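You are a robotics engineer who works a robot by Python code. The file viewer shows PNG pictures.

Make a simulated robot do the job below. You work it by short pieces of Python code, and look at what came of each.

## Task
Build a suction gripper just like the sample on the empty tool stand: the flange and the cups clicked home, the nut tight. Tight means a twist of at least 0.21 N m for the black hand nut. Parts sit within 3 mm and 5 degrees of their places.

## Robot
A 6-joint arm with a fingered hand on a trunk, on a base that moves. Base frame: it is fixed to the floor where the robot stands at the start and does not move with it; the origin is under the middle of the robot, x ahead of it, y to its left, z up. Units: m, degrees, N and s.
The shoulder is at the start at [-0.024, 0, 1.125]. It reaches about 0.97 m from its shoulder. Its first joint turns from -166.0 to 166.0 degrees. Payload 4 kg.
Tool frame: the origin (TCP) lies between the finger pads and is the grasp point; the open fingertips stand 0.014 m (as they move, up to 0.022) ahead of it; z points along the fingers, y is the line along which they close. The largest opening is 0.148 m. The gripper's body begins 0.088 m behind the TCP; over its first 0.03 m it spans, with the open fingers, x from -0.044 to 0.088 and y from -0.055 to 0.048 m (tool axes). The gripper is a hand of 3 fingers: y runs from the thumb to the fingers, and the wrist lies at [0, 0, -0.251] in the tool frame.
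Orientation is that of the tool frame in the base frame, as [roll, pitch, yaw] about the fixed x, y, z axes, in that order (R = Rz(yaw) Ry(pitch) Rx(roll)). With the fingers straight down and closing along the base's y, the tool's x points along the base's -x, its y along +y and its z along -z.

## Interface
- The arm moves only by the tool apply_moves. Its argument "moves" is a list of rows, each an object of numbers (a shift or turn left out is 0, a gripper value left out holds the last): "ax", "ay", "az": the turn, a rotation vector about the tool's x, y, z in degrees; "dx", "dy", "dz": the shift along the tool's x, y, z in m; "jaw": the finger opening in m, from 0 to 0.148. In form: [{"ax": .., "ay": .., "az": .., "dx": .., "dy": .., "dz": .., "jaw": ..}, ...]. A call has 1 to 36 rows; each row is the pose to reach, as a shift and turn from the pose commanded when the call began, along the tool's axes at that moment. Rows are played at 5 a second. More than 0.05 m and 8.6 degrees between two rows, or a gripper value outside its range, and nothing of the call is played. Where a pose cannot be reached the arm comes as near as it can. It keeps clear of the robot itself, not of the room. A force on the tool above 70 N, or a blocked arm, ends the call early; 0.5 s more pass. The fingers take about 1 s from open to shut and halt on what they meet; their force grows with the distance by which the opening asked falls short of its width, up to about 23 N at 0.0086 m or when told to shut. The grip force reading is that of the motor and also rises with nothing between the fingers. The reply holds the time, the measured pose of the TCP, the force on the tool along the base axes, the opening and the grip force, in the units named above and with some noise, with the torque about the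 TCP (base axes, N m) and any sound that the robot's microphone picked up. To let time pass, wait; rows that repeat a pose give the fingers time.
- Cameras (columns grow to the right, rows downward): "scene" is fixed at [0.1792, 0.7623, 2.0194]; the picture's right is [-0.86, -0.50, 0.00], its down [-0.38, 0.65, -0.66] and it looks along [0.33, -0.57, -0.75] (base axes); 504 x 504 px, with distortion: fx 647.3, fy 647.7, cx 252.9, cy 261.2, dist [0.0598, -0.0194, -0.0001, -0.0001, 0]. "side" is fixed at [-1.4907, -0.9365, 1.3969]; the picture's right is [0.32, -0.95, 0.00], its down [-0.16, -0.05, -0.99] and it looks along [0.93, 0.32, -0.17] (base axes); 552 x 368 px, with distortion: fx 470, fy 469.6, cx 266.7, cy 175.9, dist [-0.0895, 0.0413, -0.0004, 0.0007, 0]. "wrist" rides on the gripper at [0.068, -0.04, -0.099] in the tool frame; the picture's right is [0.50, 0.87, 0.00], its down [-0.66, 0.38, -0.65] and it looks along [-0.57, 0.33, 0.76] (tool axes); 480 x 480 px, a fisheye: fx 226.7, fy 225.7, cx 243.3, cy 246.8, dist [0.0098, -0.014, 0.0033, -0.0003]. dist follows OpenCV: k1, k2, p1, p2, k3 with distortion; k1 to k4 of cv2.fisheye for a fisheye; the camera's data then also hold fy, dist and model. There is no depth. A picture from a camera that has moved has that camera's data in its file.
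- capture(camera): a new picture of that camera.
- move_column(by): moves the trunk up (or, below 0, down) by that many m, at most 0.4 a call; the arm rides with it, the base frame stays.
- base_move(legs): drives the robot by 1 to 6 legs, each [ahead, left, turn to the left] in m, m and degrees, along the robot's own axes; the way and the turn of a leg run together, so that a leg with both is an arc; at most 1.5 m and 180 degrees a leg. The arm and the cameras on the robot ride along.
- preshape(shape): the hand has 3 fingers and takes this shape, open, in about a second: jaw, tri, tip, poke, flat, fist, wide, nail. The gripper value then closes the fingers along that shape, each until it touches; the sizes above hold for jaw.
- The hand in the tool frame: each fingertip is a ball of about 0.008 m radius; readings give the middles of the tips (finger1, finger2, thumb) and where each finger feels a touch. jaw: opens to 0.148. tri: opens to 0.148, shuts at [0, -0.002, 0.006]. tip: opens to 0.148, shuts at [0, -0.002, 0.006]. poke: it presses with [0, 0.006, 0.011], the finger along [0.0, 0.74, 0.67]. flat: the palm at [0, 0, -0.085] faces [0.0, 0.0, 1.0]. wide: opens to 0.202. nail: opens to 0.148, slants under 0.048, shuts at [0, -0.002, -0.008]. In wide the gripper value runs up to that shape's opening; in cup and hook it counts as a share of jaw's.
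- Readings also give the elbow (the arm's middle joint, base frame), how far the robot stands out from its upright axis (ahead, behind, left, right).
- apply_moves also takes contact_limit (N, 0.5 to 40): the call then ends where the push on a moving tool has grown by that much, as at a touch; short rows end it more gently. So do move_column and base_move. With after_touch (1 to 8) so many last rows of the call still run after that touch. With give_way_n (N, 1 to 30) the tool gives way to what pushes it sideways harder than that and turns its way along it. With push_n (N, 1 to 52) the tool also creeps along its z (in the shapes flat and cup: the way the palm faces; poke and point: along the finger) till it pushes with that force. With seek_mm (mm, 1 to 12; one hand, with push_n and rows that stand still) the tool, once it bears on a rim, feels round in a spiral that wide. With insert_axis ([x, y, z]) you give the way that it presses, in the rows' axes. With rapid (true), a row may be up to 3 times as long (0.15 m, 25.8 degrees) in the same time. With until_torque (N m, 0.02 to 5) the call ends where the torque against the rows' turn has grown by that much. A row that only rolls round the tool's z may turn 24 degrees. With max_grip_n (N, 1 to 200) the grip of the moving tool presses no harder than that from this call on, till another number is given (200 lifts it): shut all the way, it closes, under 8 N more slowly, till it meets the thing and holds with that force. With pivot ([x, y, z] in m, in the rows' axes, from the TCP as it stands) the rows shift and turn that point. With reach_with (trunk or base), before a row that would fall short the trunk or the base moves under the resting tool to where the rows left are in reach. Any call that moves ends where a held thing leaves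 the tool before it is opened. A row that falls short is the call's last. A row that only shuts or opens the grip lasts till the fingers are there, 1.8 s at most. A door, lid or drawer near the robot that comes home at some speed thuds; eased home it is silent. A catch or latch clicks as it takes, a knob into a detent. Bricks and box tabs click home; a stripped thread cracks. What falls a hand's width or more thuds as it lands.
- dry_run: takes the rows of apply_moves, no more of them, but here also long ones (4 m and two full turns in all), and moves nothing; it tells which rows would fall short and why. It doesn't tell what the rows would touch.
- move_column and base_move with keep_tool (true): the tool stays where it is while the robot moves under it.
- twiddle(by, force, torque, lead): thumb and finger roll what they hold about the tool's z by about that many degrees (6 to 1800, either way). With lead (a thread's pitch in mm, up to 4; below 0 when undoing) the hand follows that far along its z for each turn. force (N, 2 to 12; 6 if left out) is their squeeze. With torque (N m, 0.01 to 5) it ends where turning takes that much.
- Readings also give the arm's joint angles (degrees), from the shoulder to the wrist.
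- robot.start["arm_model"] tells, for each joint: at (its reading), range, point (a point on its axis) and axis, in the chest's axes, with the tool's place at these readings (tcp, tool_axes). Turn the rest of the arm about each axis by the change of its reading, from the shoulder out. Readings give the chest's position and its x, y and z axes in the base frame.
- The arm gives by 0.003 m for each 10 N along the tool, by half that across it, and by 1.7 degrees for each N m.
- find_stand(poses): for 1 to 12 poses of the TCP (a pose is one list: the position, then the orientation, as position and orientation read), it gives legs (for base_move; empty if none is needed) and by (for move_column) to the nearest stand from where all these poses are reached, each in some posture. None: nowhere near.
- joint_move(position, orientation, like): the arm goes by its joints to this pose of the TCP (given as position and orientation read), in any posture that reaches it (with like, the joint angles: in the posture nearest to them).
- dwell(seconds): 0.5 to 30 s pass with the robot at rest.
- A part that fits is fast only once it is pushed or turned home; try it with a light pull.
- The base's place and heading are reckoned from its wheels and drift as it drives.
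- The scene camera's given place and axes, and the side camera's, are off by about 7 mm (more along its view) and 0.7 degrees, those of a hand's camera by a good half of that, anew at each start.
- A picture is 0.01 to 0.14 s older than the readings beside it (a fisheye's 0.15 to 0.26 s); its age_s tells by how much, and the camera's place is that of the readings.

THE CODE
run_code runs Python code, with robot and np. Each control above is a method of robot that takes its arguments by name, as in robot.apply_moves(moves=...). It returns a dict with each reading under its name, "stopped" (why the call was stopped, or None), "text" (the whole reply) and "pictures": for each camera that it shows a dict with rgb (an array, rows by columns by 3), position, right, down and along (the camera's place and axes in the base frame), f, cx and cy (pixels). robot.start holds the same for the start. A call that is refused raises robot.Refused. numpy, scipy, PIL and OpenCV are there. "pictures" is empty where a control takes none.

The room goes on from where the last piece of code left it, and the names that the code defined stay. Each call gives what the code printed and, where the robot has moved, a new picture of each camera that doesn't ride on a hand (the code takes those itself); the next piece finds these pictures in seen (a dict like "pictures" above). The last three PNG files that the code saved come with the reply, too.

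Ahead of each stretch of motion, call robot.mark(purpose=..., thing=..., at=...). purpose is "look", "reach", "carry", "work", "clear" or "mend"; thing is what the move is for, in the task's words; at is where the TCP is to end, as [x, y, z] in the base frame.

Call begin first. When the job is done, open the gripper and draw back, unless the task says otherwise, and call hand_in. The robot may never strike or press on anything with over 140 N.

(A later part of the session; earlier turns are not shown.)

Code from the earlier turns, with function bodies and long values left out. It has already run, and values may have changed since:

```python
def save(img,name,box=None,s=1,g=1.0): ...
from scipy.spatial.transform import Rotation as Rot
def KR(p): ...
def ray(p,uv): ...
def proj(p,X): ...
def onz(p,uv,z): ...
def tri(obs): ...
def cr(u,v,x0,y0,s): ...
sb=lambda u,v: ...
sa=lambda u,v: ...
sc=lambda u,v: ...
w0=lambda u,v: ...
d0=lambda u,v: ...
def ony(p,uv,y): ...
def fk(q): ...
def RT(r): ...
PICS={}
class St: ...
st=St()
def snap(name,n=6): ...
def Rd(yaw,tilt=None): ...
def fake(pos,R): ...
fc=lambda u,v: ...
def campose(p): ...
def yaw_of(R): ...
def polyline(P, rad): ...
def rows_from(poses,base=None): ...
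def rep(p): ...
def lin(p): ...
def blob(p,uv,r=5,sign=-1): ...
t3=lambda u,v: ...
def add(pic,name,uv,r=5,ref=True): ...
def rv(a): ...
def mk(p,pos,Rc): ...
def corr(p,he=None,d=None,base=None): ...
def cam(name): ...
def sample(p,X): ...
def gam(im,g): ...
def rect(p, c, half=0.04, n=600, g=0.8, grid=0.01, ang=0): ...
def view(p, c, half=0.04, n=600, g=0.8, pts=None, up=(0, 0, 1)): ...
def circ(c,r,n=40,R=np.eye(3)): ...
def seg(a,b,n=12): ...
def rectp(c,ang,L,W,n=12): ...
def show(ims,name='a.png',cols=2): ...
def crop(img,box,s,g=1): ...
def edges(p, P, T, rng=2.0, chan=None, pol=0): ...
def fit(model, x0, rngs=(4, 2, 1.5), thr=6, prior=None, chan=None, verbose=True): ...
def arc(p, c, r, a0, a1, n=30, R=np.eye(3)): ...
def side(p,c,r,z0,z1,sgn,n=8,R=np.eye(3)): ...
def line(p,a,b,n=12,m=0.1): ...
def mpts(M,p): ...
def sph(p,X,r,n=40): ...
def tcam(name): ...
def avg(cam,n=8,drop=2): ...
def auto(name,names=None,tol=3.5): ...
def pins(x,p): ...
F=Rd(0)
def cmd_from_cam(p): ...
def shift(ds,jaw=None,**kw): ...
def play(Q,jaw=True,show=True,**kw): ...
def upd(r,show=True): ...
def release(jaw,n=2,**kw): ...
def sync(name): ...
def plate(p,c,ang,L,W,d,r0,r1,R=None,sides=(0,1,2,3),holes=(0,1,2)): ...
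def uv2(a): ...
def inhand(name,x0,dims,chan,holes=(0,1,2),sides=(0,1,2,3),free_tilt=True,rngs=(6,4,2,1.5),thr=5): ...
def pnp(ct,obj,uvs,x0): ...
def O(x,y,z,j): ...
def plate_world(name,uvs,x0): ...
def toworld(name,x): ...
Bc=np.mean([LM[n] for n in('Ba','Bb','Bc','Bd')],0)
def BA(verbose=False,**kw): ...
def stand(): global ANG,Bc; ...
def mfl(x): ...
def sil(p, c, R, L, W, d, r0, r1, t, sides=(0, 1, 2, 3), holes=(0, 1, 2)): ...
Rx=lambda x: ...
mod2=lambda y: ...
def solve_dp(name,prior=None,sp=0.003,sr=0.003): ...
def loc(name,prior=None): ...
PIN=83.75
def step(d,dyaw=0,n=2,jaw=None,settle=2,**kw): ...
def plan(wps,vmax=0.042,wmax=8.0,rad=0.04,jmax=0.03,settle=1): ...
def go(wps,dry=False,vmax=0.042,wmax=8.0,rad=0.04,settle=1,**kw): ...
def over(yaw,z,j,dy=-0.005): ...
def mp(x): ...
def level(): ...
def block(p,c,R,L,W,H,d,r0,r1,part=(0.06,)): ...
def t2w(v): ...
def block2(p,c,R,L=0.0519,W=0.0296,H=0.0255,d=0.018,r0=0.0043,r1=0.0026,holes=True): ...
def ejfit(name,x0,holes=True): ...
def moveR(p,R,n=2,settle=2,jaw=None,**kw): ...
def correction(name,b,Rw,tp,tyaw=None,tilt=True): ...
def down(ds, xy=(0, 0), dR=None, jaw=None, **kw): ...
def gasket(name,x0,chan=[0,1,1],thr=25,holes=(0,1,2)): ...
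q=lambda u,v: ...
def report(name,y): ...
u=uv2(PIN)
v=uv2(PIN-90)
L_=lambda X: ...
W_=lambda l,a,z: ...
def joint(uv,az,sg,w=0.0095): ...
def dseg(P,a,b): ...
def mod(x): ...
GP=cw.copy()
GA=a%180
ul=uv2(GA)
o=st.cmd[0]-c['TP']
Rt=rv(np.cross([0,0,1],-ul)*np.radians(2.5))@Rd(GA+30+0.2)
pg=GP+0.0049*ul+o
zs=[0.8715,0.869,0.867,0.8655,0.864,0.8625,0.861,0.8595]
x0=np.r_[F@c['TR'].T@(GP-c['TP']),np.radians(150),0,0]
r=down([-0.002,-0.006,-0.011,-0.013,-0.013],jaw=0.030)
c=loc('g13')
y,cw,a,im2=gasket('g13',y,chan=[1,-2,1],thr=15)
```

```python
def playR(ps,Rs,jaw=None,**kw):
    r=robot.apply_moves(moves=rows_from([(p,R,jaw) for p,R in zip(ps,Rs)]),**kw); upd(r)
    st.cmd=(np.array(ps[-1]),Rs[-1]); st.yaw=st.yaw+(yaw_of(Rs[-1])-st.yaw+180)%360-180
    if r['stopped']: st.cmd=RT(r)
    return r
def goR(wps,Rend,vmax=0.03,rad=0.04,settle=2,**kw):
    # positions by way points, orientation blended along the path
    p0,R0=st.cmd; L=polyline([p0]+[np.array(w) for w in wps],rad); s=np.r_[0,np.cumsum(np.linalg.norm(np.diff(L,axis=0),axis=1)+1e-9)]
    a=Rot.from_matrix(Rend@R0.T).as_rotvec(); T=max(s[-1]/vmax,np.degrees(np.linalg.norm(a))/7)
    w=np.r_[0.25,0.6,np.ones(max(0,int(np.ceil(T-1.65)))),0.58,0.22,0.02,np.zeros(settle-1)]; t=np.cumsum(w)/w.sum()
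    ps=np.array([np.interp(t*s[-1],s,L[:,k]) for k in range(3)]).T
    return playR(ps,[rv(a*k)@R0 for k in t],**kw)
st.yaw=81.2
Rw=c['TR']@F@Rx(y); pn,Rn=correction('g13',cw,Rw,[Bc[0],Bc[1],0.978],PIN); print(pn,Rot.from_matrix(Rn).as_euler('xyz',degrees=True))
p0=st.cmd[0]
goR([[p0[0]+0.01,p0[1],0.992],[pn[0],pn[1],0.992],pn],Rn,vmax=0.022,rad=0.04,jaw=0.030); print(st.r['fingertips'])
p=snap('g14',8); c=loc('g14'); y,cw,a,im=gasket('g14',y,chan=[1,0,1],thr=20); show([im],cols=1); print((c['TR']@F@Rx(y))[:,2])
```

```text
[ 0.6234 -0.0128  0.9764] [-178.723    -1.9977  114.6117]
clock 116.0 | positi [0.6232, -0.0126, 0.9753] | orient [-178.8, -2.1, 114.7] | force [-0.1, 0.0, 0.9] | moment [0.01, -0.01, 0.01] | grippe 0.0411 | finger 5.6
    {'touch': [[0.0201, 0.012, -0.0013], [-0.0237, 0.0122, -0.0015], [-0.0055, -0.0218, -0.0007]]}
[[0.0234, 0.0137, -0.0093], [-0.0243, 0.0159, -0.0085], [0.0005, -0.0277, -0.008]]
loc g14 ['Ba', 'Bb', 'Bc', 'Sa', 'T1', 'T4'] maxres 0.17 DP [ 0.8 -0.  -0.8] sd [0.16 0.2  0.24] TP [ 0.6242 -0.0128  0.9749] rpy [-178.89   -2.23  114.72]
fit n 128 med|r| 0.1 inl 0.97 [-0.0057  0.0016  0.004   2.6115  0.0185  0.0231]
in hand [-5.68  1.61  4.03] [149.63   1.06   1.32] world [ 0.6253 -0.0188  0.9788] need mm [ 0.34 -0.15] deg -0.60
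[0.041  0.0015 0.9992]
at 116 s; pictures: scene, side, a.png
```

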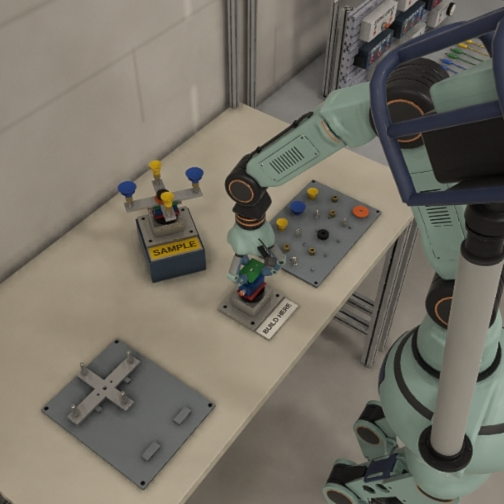

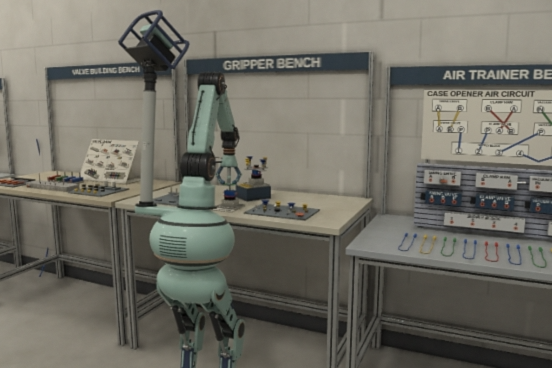

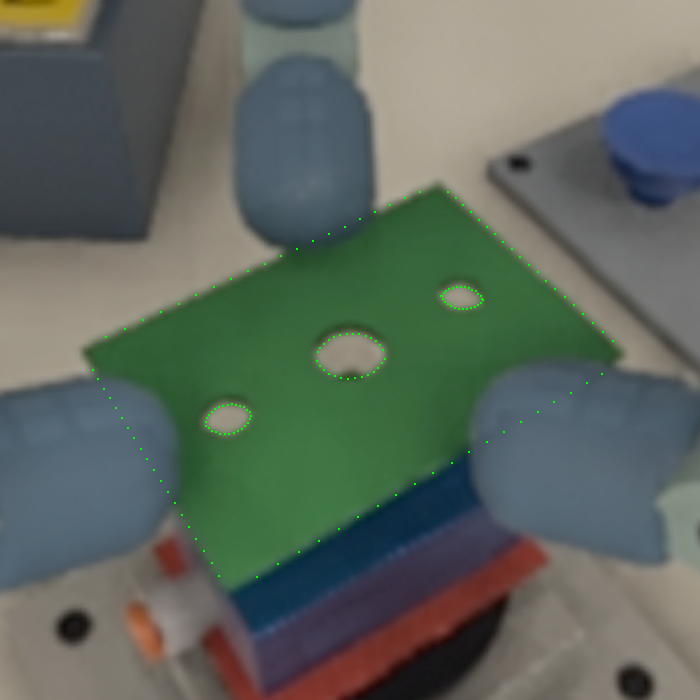

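```python
Rw=c['TR']@F@Rx(y); pn,Rn=correction('g14',cw,Rw,[Bc[0],Bc[1],0.9745],PIN); moveR(pn,Rn,n=2,jaw=0.030)
p=snap('g15',10); c=loc('g15'); y,cw,a,im=gasket('g15',y,chan=[1,0,1],thr=20,holes=(1,2)); print((c['TR']@F@Rx(y))[:,2])
show([im,view(c,np.r_[Bc[:2],0.972],0.01,700,0.6,np.vstack([circ(np.r_[Bc[:2],0.9708],0.003,24),circ(cw,0.0046,40)]))])
```

```text
clock 116.9 | positi [0.6236, -0.0138, 0.9722] | orient [179.3, -1.2, 114.0] | force [0.5, -0.2, -0.3] | moment [-0.02, 0.0, 0.0] | grippe 0.0411 | finger 4.7
    {'mean force': [0.08, 0.37, 0.06], 'touch': [[0.0204, 0.0113, -0.0009], [-0.0246, 0.0125, -0.002], [-0.0043, -0.0224, -0.0009]]}
loc g15 ['Ba', 'Bb', 'Bc', 'Sa', 'T1', 'T4'] maxres 0.36 DP [0.5 0.6 0.4] sd [0.15 0.2  0.23] TP [ 0.6249 -0.0136  0.9703] rpy [179.06  -1.37 113.92]
fit n 102 med|r| 0.1 inl 0.97 [-0.0057  0.0016  0.004   2.6084  0.022   0.0276]
in hand [-5.66  1.56  3.98] [149.45   1.26   1.58] world [ 0.6258 -0.0195  0.9741] need mm [-0.17  0.57] deg 0.39
[0.0036 0.0056 1.    ]
at 117 s; pictures: scene, side, a.png
```

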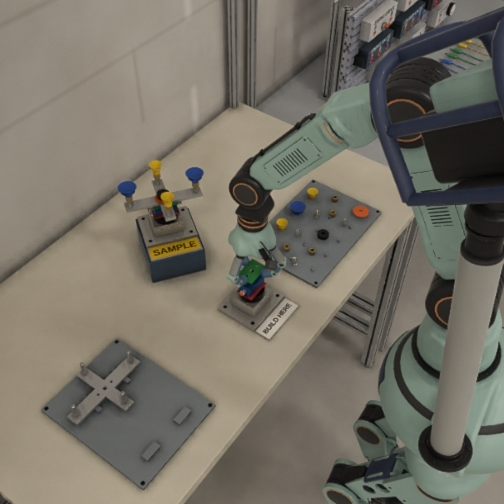

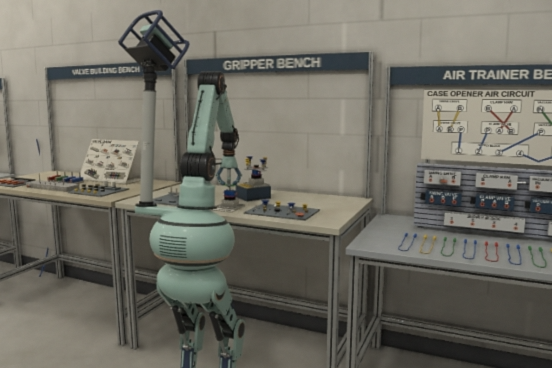

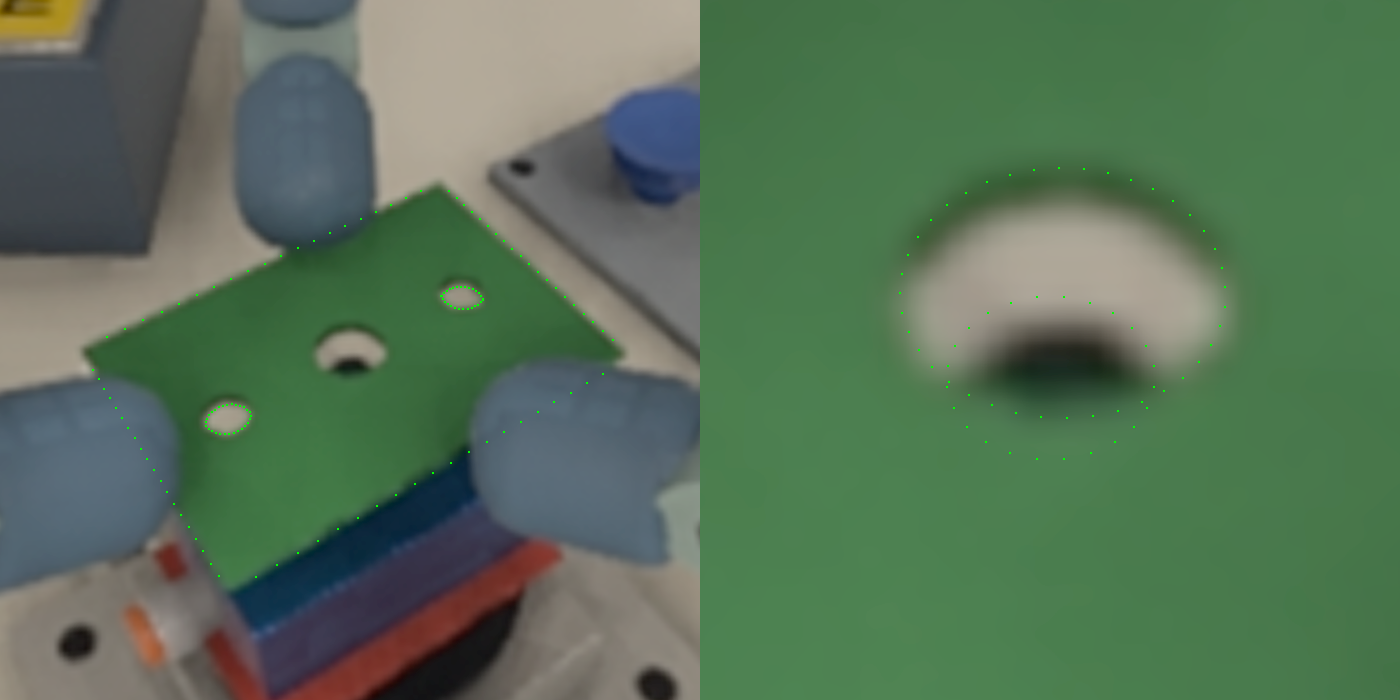

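```python
names=['w8','r15','r16','r17','r18','e6','g8','g7']
ims=[]
for n in names:
    cc=cam(n); pts=np.vstack([circ(np.r_[Bc[:2],0.9708],0.0028,20)]+[side(cc,Bc[:2],0.004,0.957,0.969,s,5)[1] for s in (1,-1)])
    ims.append(view(cc,np.r_[Bc[:2],0.966],0.01,400,0.6,pts)); v_=cc['position']-Bc; print(n,np.degrees(np.arctan2(v_[1],v_[0]))%360)
show(ims,cols=4)
```

```text
w8 228.5295826162937
r15 200.80054046675374
r16 200.7860498480956
r17 203.31697346483895
r18 207.6411745959552
e6 173.50418765443007
g8 190.1272050998448
g7 190.4606956126687
at 117 s; pictures: a.png
```

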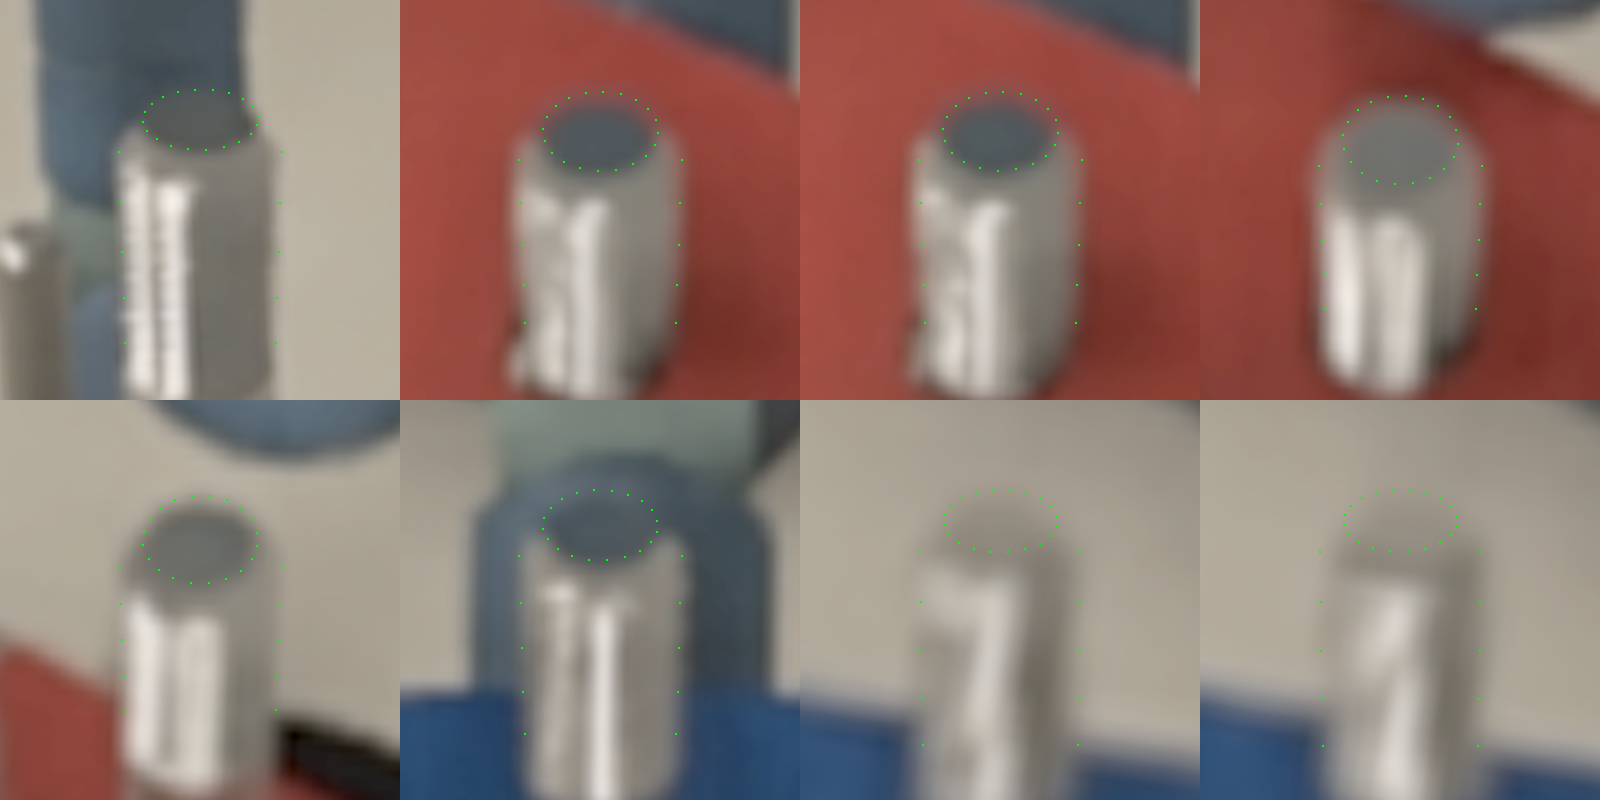

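```python
STUD=Bc+[-0.0003,-0.0001,0]
def gasket(name,x0,chan=[0,1,1],thr=25,holes=(0,1,2)):
    ct=tcam(name); mod=lambda y:sil(ct,y[:3],Rx(y),0.05755,0.040,0.018,0.0046,0.00296,0.002,holes=holes)
    y=fit(mod,x0[:6],rngs=(3,2,1.5),chan=chan,thr=thr,verbose=True); cw,a=toworld(name,y)
    print('in hand',(y[:3]*1e3).round(2),np.degrees(y[3:6]).round(2),'world',cw,'need mm',((STUD-cw)[:2]*1e3).round(2),'deg %.2f'%(PIN-a%180))
    return y,cw,a,view(ct,y[:3],0.045,700,0.7,mpts(mod(y),ct))
r=down([0.0004,0.0006,0.0006],xy=(-0.00045,0.0005),dR=rv([0,0,np.radians(0.2)]),jaw=0.030)
p=snap('g16',10); c=loc('g16'); y,cw,a,im=gasket('g16',y,chan=[1,0,1],thr=20,holes=(1,2)); print((c['TR']@F@Rx(y))[:,2])
show([im,view(c,np.r_[Bc[:2],0.972],0.01,700,0.6,np.vstack([circ(np.r_[STUD[:2],0.9707],0.0028,24),circ(cw,0.0046,40)]))])
```

```text
clock 117.6 | positi [0.6247, -0.0133, 0.9706] | orient [179.3, -1.2, 114.0] | force [0.8, -0.8, -0.1] | moment [0.01, 0.01, 0.02] | grippe 0.0411 | finger 5.2
    {'touch': [[0.0204, 0.011, -0.0012], [-0.0248, 0.012, -0.0019], [-0.0058, -0.023, -0.0011]]}
loc g16 ['Ba', 'Bb', 'Bc', 'Sa', 'T1', 'T4'] maxres 0.31 DP [ 0.8 -0.5 -0.6] sd [0.15 0.21 0.25] TP [ 0.6244 -0.0128  0.9705] rpy [179.04  -1.46 113.98]
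fit n 103 med|r| 0.11 inl 0.96 [-0.0057  0.0015  0.004   2.6097  0.0215  0.0273]
in hand [-5.69  1.55  3.97] [149.52   1.23   1.57] world [ 0.6253 -0.0187  0.9743] need mm [ 0.   -0.29] deg 0.25
[0.0036 0.0036 1.    ]
at 118 s; pictures: scene, side, a.png
```

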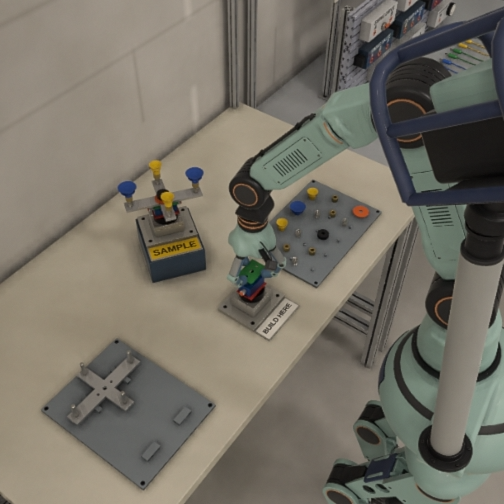

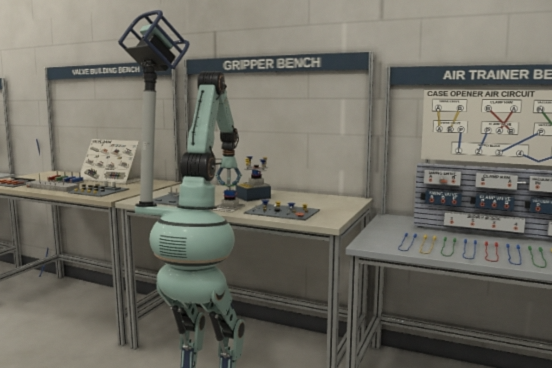

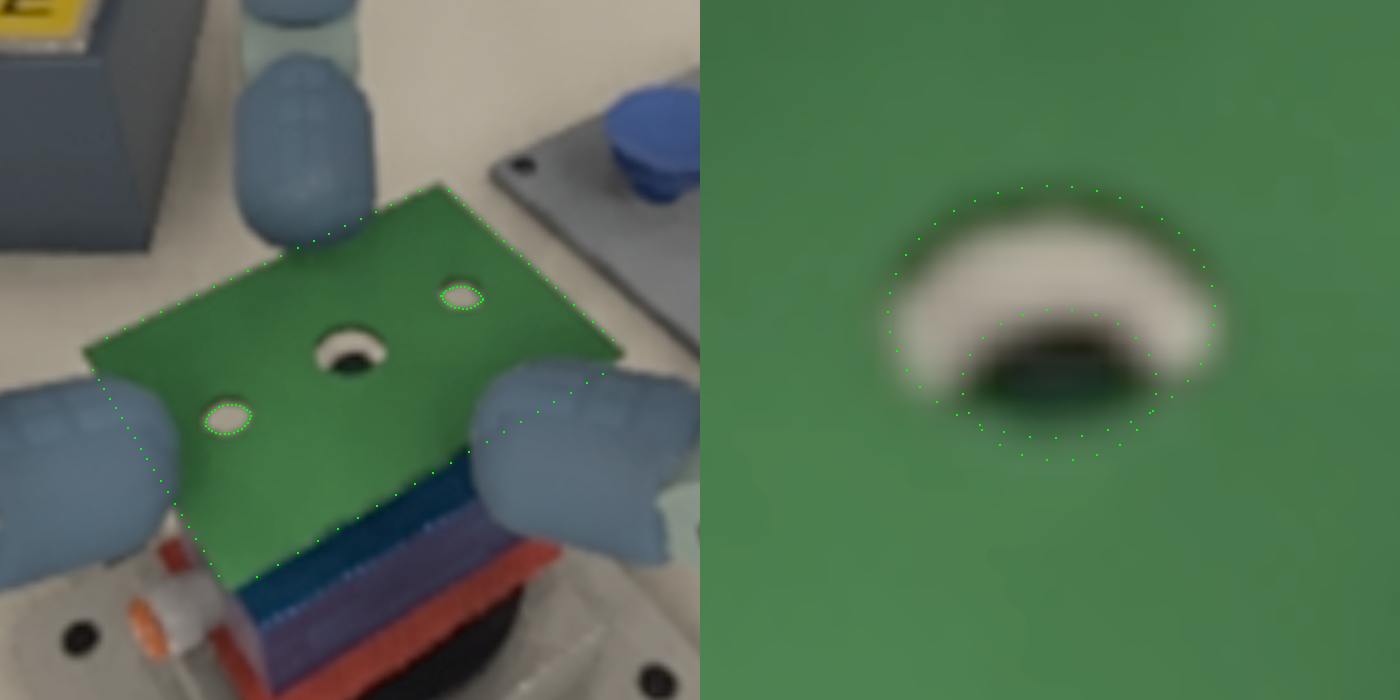

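```python
r=down([0.001,0.002,0.003,0.004,0.005,0.007,0.010,0.013,0.0155,0.016,0.016],xy=(0,-0.00015),contact_limit=2,jaw=0.030); print(r['fingertips'])
p=snap('g17',10); c=loc('g17'); y,cw,a,im=gasket('g17',y,chan=[1,-2,1],thr=15,holes=()); print((c['TR']@F@Rx(y))[:,2])
show([im,view(c,np.r_[Bc[:2],0.957],0.024,700,0.6,np.vstack([circ(np.r_[(STUD+k*0.018*uv2(PIN))[:2],0.952],0.0025,16) for k in (1,-1)]))])
```

```text
clock 120.2 | positi [0.6237, -0.0143, 0.9548] | orient [179.3, -1.2, 114.0] | force [0.4, 0.0, -0.6] | moment [0.02, 0.01, 0.02] | grippe 0.0411 | finger 4.8
    {'touch': [[0.0203, 0.012, -0.0009], [-0.0245, 0.0116, -0.0018], [-0.0041, -0.0226, -0.0005]]}
[[0.0238, 0.0139, -0.0082], [-0.0243, 0.0159, -0.0085], [0.0005, -0.0277, -0.008]]
loc g17 ['Ba', 'Bb', 'Bc', 'T1', 'T4'] maxres 0.23 DP [-1.  -0.5 -1.1] sd [0.18 0.18 0.24] TP [ 0.6247 -0.0126  0.9539] rpy [179.1   -1.41 113.99]
fit n 54 med|r| 0.11 inl 0.94 [-0.0057  0.0016  0.0038  2.6063  0.0312  0.0237]
in hand [-5.67  1.58  3.81] [149.33   1.79   1.36] world [ 0.6255 -0.0185  0.9576] need mm [-0.22 -0.46] deg 0.43
[0.0145 0.0055 0.9999]
at 120 s; pictures: scene, side, a.png
```

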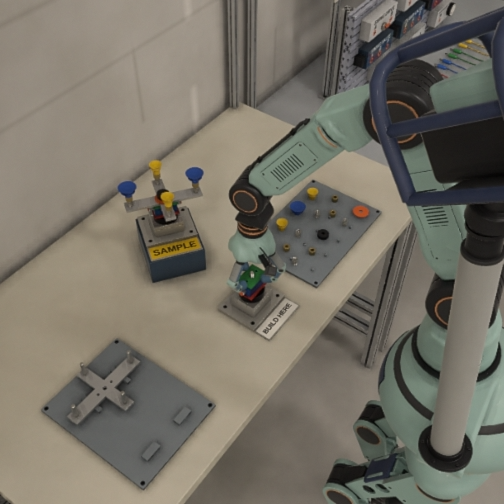

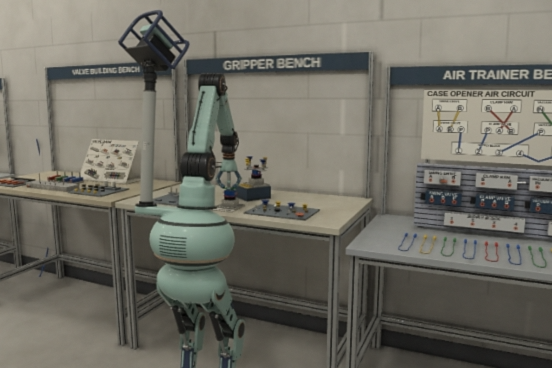

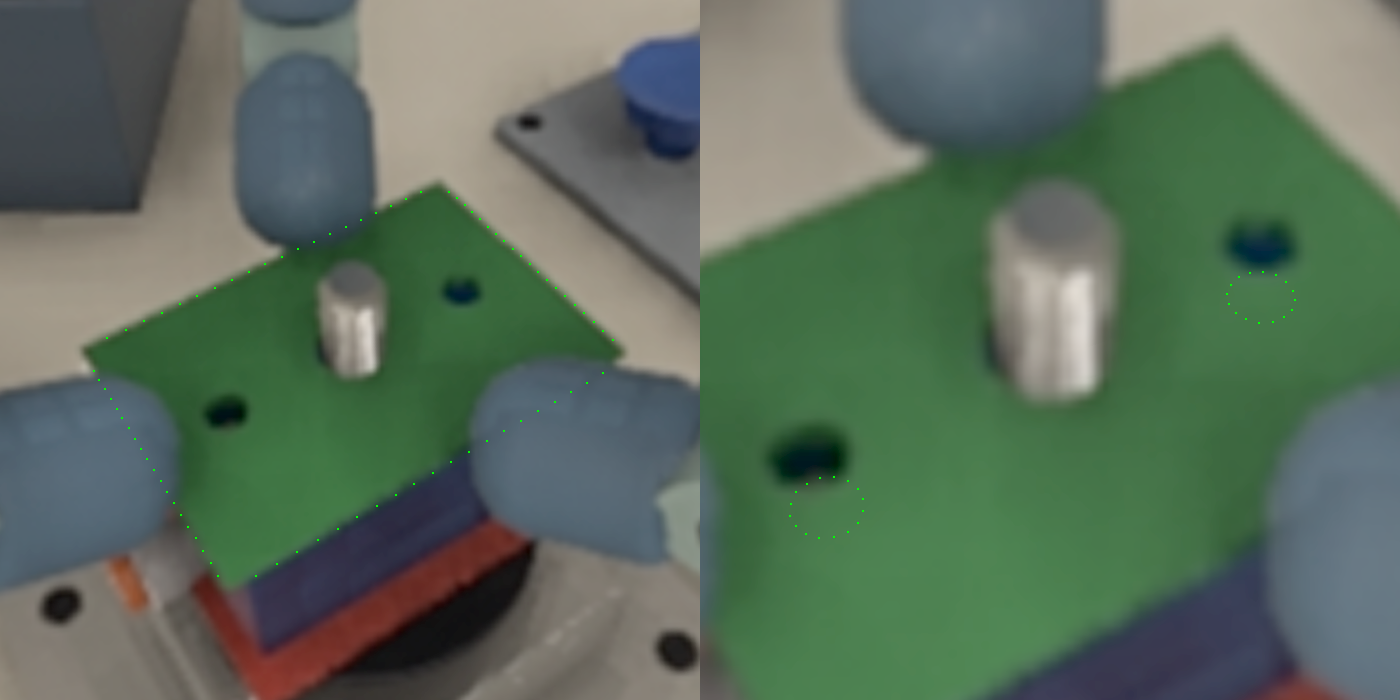

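```python
r=down([0.0,0.0007,0.0015,0.0025,0.0035,0.005,0.007,0.0085,0.0092,0.0092],xy=(-0.00025,-0.0005),dR=rv([0,0,np.radians(0.4)]),contact_limit=2.5,jaw=0.030); print(r['fingertips'])
p=snap('g18',8); c=loc('g18'); y,cw,a,im=gasket('g18',y,chan=[1,-2,1],thr=15,holes=()); show([im],cols=1)
```

```text
clock 122.2 | positi [0.6235, -0.0135, 0.9507] | orient [179.3, -1.2, 114.4] | force [0.2, 0.8, 1.1] | moment [-0.05, 0.02, 0.01] | grippe 0.0398 | finger 5.1
    {'touch': [None, [-0.0212, 0.0141, -0.001], [-0.0044, -0.0217, -0.001]]}
   STOP: stopped in row 7: the force on the tool changed by as much as was asked; the commanded pose now lies on the row's line, as far along as the tool got
[[0.0205, 0.0124, -0.0095], [-0.0243, 0.0155, -0.009], [-0.0005, -0.0273, -0.0077]]
loc g18 ['Ba', 'Bb', 'Bc', 'T1', 'T4'] maxres 0.21 DP [0.9 0.5 0.4] sd [0.17 0.17 0.23] TP [ 0.6241 -0.0135  0.9503] rpy [179.16  -1.36 114.43]
fit n 44 med|r| 0.2 inl 1.0 [-0.0052  0.0002  0.0022  2.6378  0.0714  0.1155]
in hand [-5.16  0.24  2.17] [151.13   4.09   6.62] world [ 0.626  -0.0183  0.9524] need mm [-0.67 -0.68] deg -1.82
at 122 s; pictures: scene, side, a.png
```

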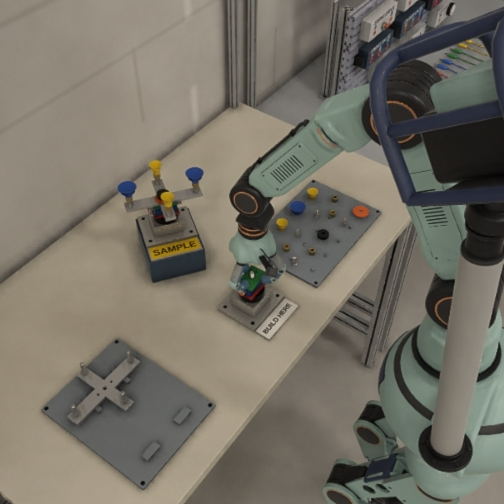

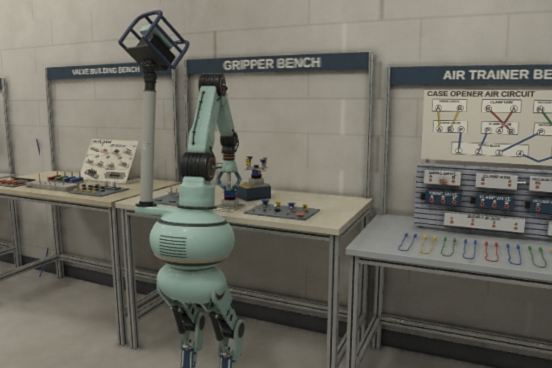

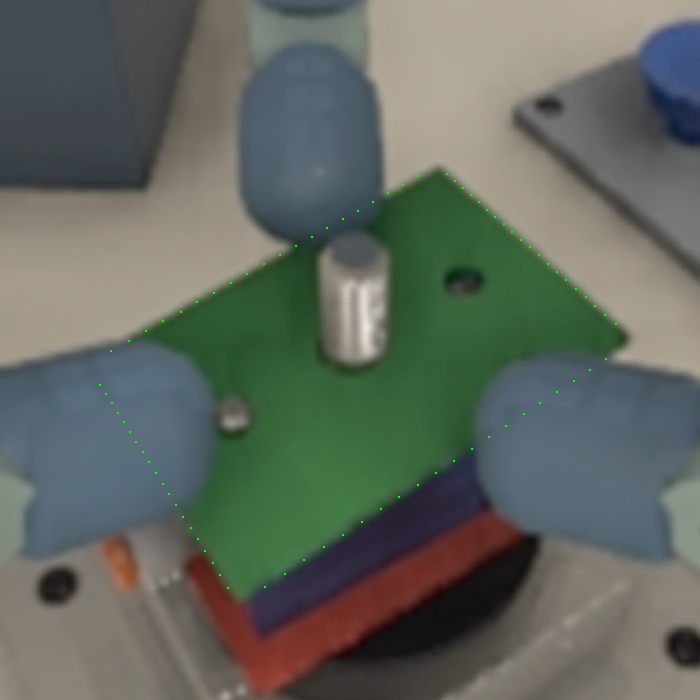

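```python
Rw=c['TR']@F@Rx(y); print(Rw[:,2]); hs=[cw+k*0.018*Rw[:,0] for k in (1,-1)]; print([L_(h) for h in hs],[L_(STUD+k*0.018*uv2(PIN)) for k in (1,-1)])
ims=[]
for k in (1,0,-1):
    P_=np.r_[(STUD+k*0.018*uv2(PIN))[:2],0.952 if k else 0.953]; ims.append(view(c,P_,0.009,500,0.45,circ(P_,0.0025 if k else 0.004,16)))
for n in ('e6','g8','r18'):
    P_=np.r_[(STUD-0.018*uv2(PIN))[:2],0.952]; ims.append(view(cam(n),P_,0.009,500,0.6,circ(P_,0.0025,16)))
show(ims,cols=3)
```

```text
[0.0137 0.1068 0.9942]
[array([-17.3,   0.9, 954.3]), array([ 18.5,  -0.3, 950.4])] [array([ 17.9,  -0.3, 871. ]), array([-18.1,  -0.3, 871. ])]
at 122 s; pictures: a.png
```

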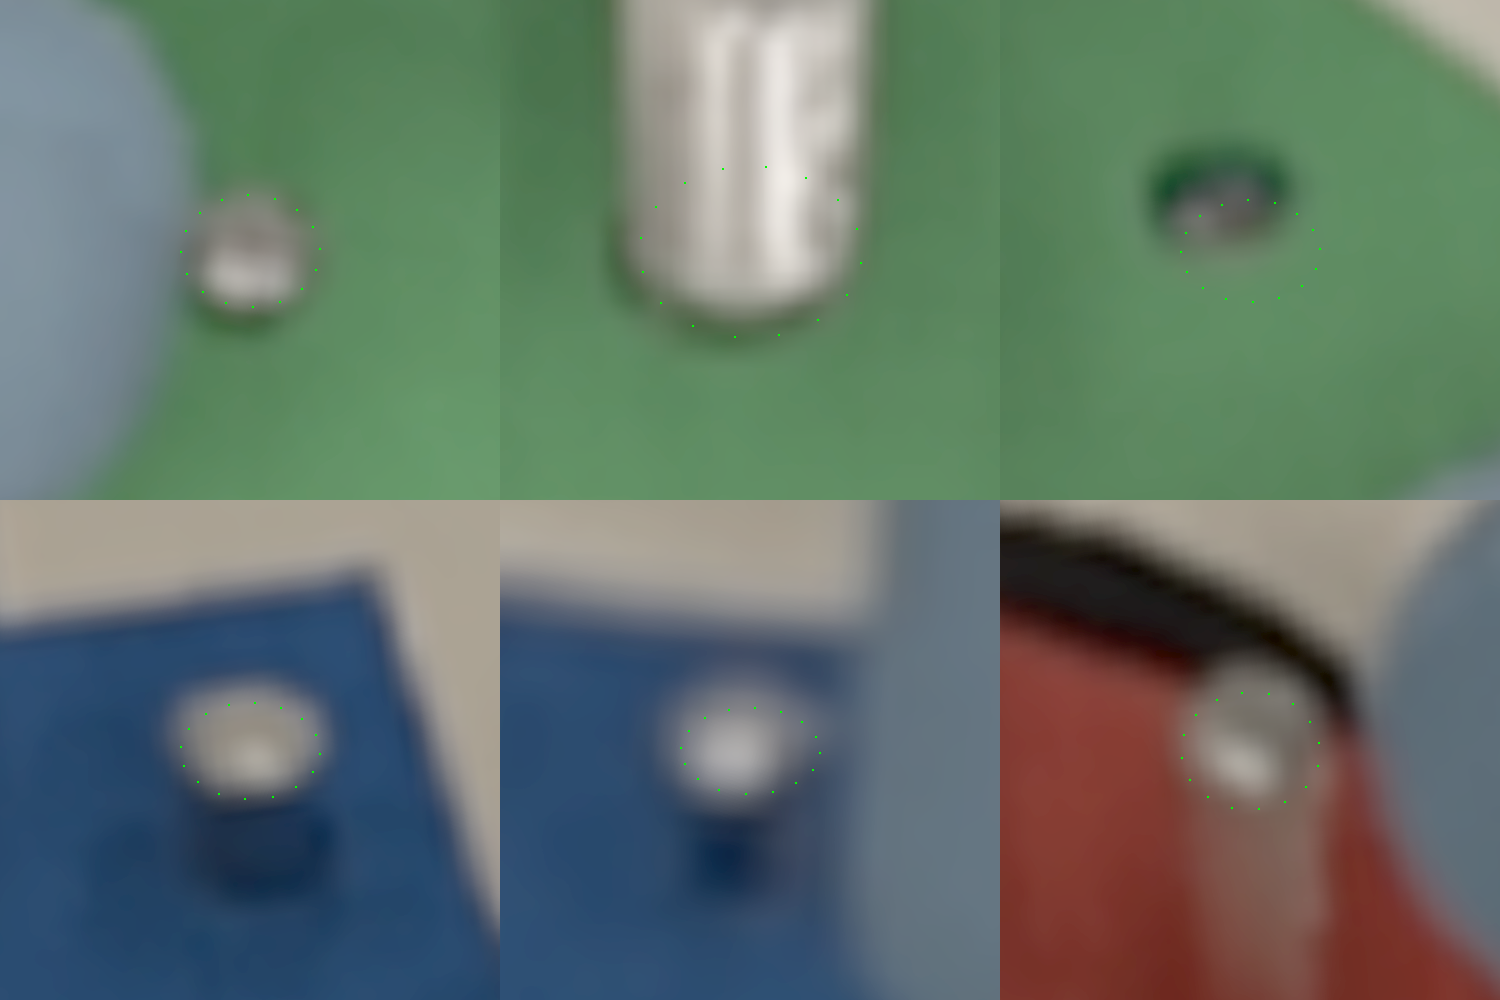

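```python
dv=-0.0005*u-0.0009*v
r=down([0.0003,0.0006,0.001,0.002,0.003,0.0045,0.006,0.0068,0.0068],xy=dv[:2],dR=rv([0,0,np.radians(-1.0)]),contact_limit=3.5,jaw=0.030); print(r['fingertips'])
p=snap('g19',8); c=loc('g19'); y,cw,a,im=gasket('g19',y,chan=[1,-2,1],thr=15,holes=()); show([im],cols=1)
```

```text
clock 124.5 | positi [0.6232, -0.0141, 0.9455] | orient [179.2, -1.2, 113.8] | force [0.1, -0.3, 0.2] | moment [-0.01, -0.03, 0.03] | grippe 0.0387 | finger 3.9
    {'touch': [None, [-0.0207, 0.0152, -0.0014], [-0.0043, -0.0219, -0.001]]}
   STOP: stopped in row 9: the force on the tool changed by as much as was asked; the commanded pose now lies on the row's line, as far along as the tool got
[[0.0204, 0.0114, -0.0091], [-0.0243, 0.0155, -0.009], [-0.0005, -0.0273, -0.0077]]
loc g19 ['Ba', 'Bb', 'Bc', 'T1', 'T4'] maxres 0.26 DP [-0.2 -0.5 -0.7] sd [0.16 0.16 0.23] TP [ 0.6235 -0.014   0.9459] rpy [179.06  -1.35 113.92]
fit n 44 med|r| 0.11 inl 0.98 [-0.0049  0.0001  0.0031  2.6421  0.0367  0.023 ]
in hand [-4.91  0.15  3.1 ] [151.38   2.1    1.32] world [ 0.6254 -0.0186  0.9489] need mm [-0.06 -0.41] deg -1.55
at 124 s; pictures: scene, side, a.png
```

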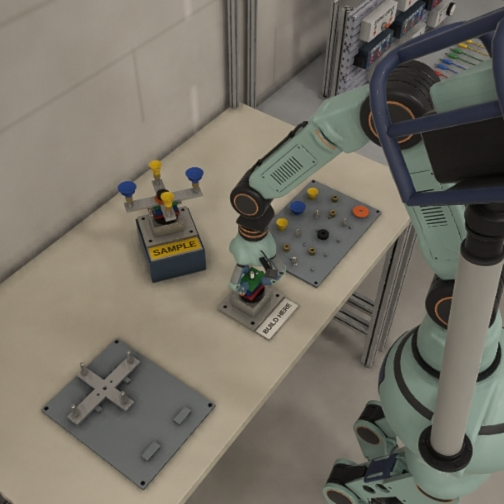

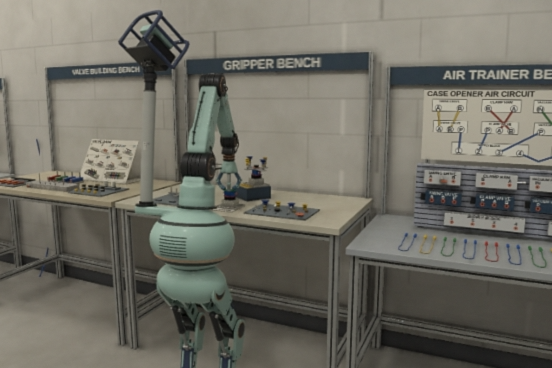

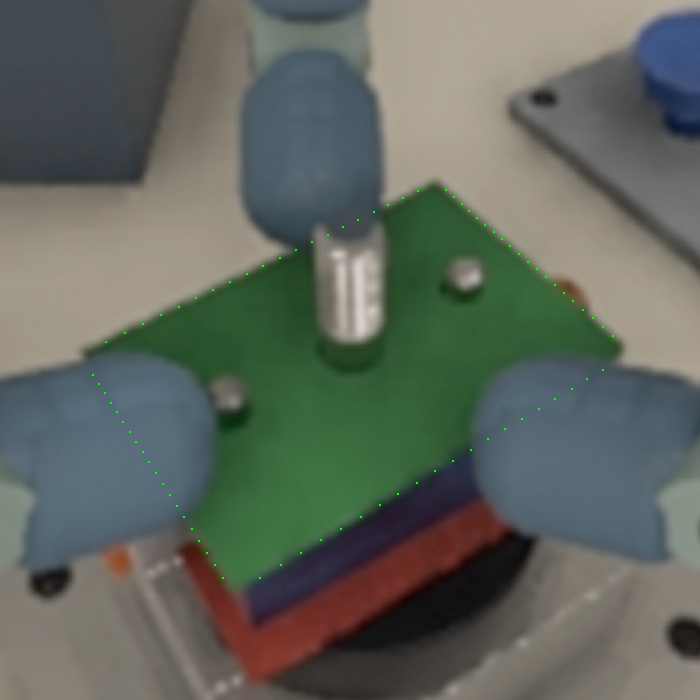

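```python
robot.mark(purpose='clear',thing='green gasket',at=[0.6235,-0.014,1.0])
release(0.047,2); print(st.r['fingertips'])
cS=cam('S0'); CRS=onz(cS,sc(449,378),0.881)
X,e=tri([(cS,sc(487,340)),(cam('r1'),t3(386,848))]); print(X,e)
X2,e=tri([(cS,sc(408,417)),(cam('r1'),t3(472,883)),(cam('r2'),w0(300,668))]); print(X2,e)
CRS=(X+X2)/2; CA=np.degrees(np.arctan2(*(X2-X)[[1,0]])); print(CRS,CA,np.linalg.norm(X2-X))
show([rect(cam(n),CRS-[0,0,dz],0.1,700,ang=CA-90) for n,dz in (('S0',0),('r1',0),('S0',0.005),('r1',0.005))])
```

```text
clock 126.0 | positi [0.6224, -0.0141, 0.9487] | orient [179.1, -1.1, 113.9] | force [-1.8, 0.9, 3.9] | moment [-0.05, -0.06, -0.05] | grippe 0.0465 | finger 0.0
    {'mean force': [-0.74, 0.51, 1.42], 'touch': [None, [-0.0225, 0.0131, -0.0007], None]}
[[0.0247, 0.0142, -0.0089], [-0.0246, 0.0171, -0.0081], [-0.0005, -0.0307, -0.0078]]
[0.7618 0.3076 0.8819] [[0.0, -0.1], [0.1, -0.0]]
[0.7651 0.3439 0.8832] [[0.1, -0.0], [0.2, 0.5], [-0.2, -0.5]]
[0.7634 0.3257 0.8825] 84.78547730653786 0.036515166969794566
at 126 s; pictures: scene, side, a.png
```

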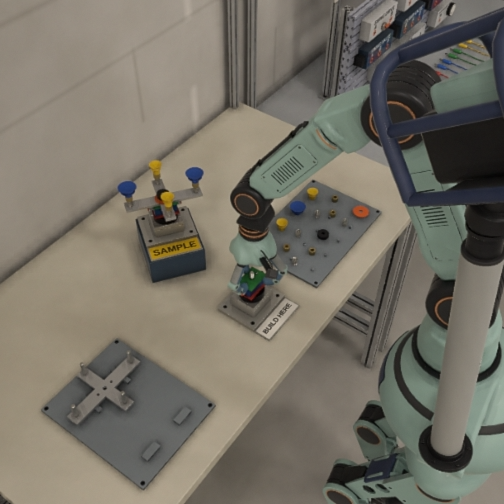

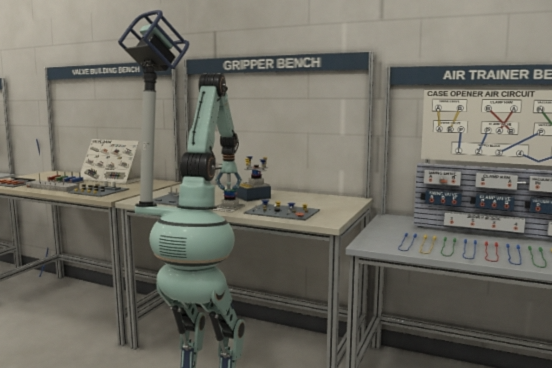

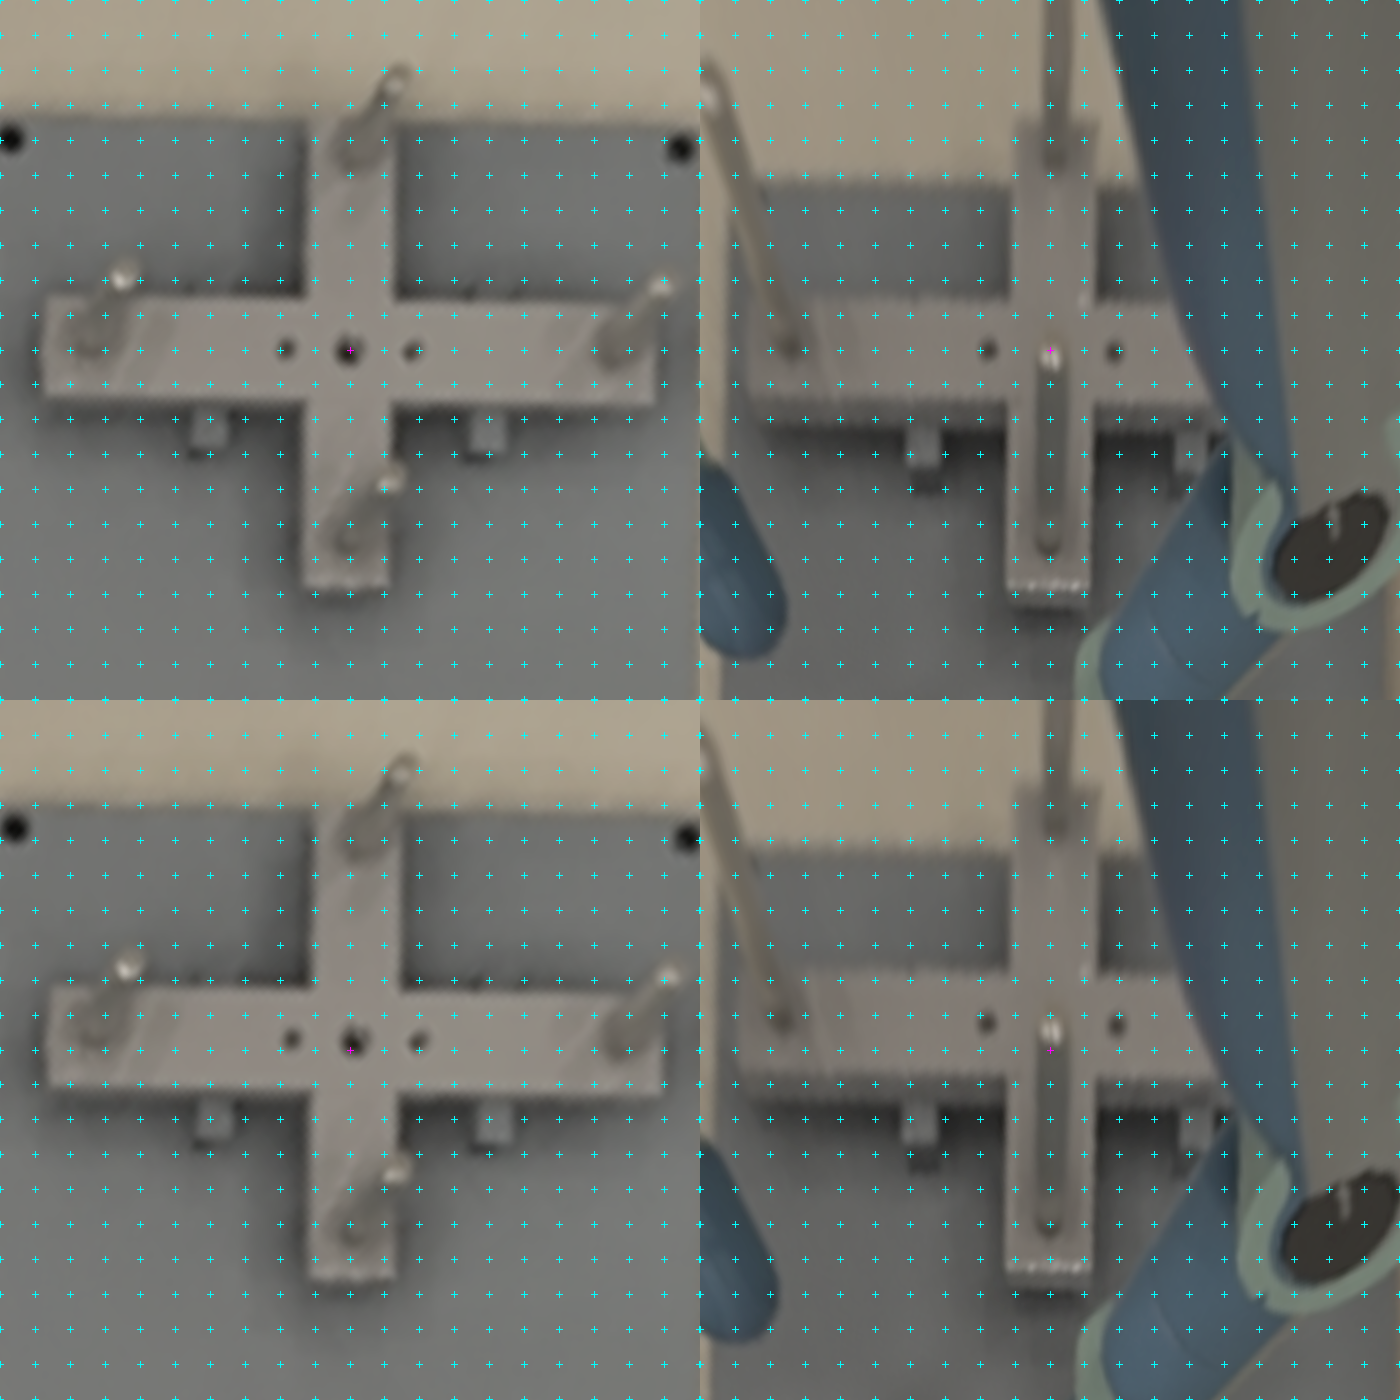

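```python
p=snap('g20',6); c=loc('g20'); y,cw,a,im=gasket('g20',y,chan=[1,-2,1],thr=15,holes=()); show([im],cols=1); print(st.cmd[0],[L_(c['TP']+c['TR']@t) for t in p['tips']])
```

```text
loc g20 ['Ba', 'Bb', 'Bc', 'T1', 'T4'] maxres 0.32 DP [ 0.3 -0.7  0.9] sd [0.17 0.19 0.26] TP [ 0.6229 -0.0139  0.9469] rpy [178.97  -1.42 113.91]
fit n 53 med|r| 0.11 inl 0.94 [-0.0057 -0.0005  0.003   2.6321  0.052   0.0018]
in hand [-5.67 -0.52  2.95] [150.81   2.98   0.1 ] world [ 0.6257 -0.0189  0.9497] need mm [-0.36 -0.09] deg -0.96
[ 0.6223 -0.0135  0.9463] [array([ 32.9,  -3.4, 956.6]), array([ -8.2,  23.9, 954.7]), array([-11.4, -29.6, 954.1])]
at 126 s; pictures: a.png
```

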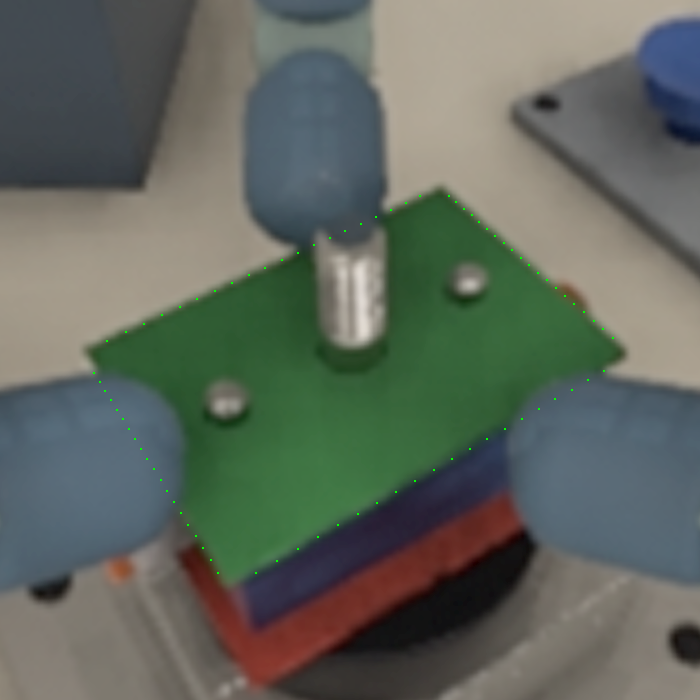

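```python
p=avg('wrist',4)
save(p['rgb'],'a.png',s=2,g=0.8)
s=avg('scene',6); save(s['rgb'],'b.png',s=2.2,g=0.8)
for n in PICS:
    if n=='S0': continue
    c=cam(n); X=np.array([0.7634,0.3257,0.8825]); uv=proj(c,X); D=np.linalg.norm(X-c['position'])
    if np.hypot(uv[0]-243,uv[1]-247)<235: print(n,uv.round(0),D.round(3),c['position'])
```

```text
w0 [304. 353.] 0.839 [ 0.2123 -0.2348  1.1764]
w1 [385. 314.] 0.731 [ 0.5189 -0.2977  1.1758]
w2 [396. 275.] 0.528 [ 0.6295 -0.1078  1.1517]
w6 [293. 356.] 0.474 [ 0.5784 -0.079   1.0446]
w7 [296. 365.] 0.467 [ 0.5775 -0.0782  1.0242]
w8 [299. 373.] 0.461 [ 0.5769 -0.074   1.0161]
r1 [143. 288.] 0.27 [0.5392 0.3513 1.0303]
r2 [133. 327.] 0.248 [0.537  0.3501 0.981 ]
r3 [136. 325.] 0.25 [0.5363 0.3485 0.9847]
r4 [137. 319.] 0.251 [0.5387 0.349  0.9912]
r5 [133. 326.] 0.247 [0.538  0.3494 0.9807]
r6 [132. 315.] 0.254 [0.5368 0.3538 0.9943]
r7 [128. 326.] 0.249 [0.5362 0.355  0.9807]
r8 [138. 327.] 0.243 [0.5418 0.3442 0.9807]
r9 [132. 316.] 0.252 [0.5381 0.3544 0.9927]
r10 [131. 331.] 0.254 [0.5313 0.3637 0.9793]
r11 [136. 313.] 0.263 [0.5324 0.3638 1.0016]
r12 [386. 302.] 0.472 [ 0.553  -0.0437  1.0868]
r13 [391. 308.] 0.472 [ 0.5528 -0.0501  1.0744]
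r14 [390. 308.] 0.47 [ 0.5522 -0.0476  1.0747]
r15 [397. 320.] 0.457 [ 0.5526 -0.0466  1.0442]
r16 [397. 320.] 0.457 [ 0.5525 -0.0466  1.0443]
r17 [392. 311.] 0.469 [ 0.5529 -0.0503  1.0664]
r18 [378. 320.] 0.471 [ 0.5558 -0.0555  1.0647]
e3 [455. 237.] 0.451 [ 0.5411 -0.0044  1.0957]
e4 [450. 239.] 0.452 [ 0.5401 -0.0077  1.0899]
e5 [450. 248.] 0.447 [ 0.5394 -0.0091  1.0768]
e6 [464. 262.] 0.432 [ 0.5394 -0.0091  1.0379]
g1 [214. 327.] 0.271 [0.537  0.2475 1.0093]
g2 [210. 350.] 0.261 [0.5339 0.2492 0.9791]
g3 [387. 308.] 0.473 [ 0.552  -0.0494  1.0785]
g4 [390. 310.] 0.469 [ 0.5528 -0.0488  1.0716]
g5 [390. 310.] 0.469 [ 0.5528 -0.0488  1.0716]
g6 [367. 321.] 0.475 [ 0.5553 -0.0555  1.0742]
g7 [435. 287.] 0.517 [ 0.4652 -0.0485  1.0782]
g8 [434. 288.] 0.517 [ 0.4652 -0.0476  1.0795]
at 126 s; pictures: a.png, b.png
```

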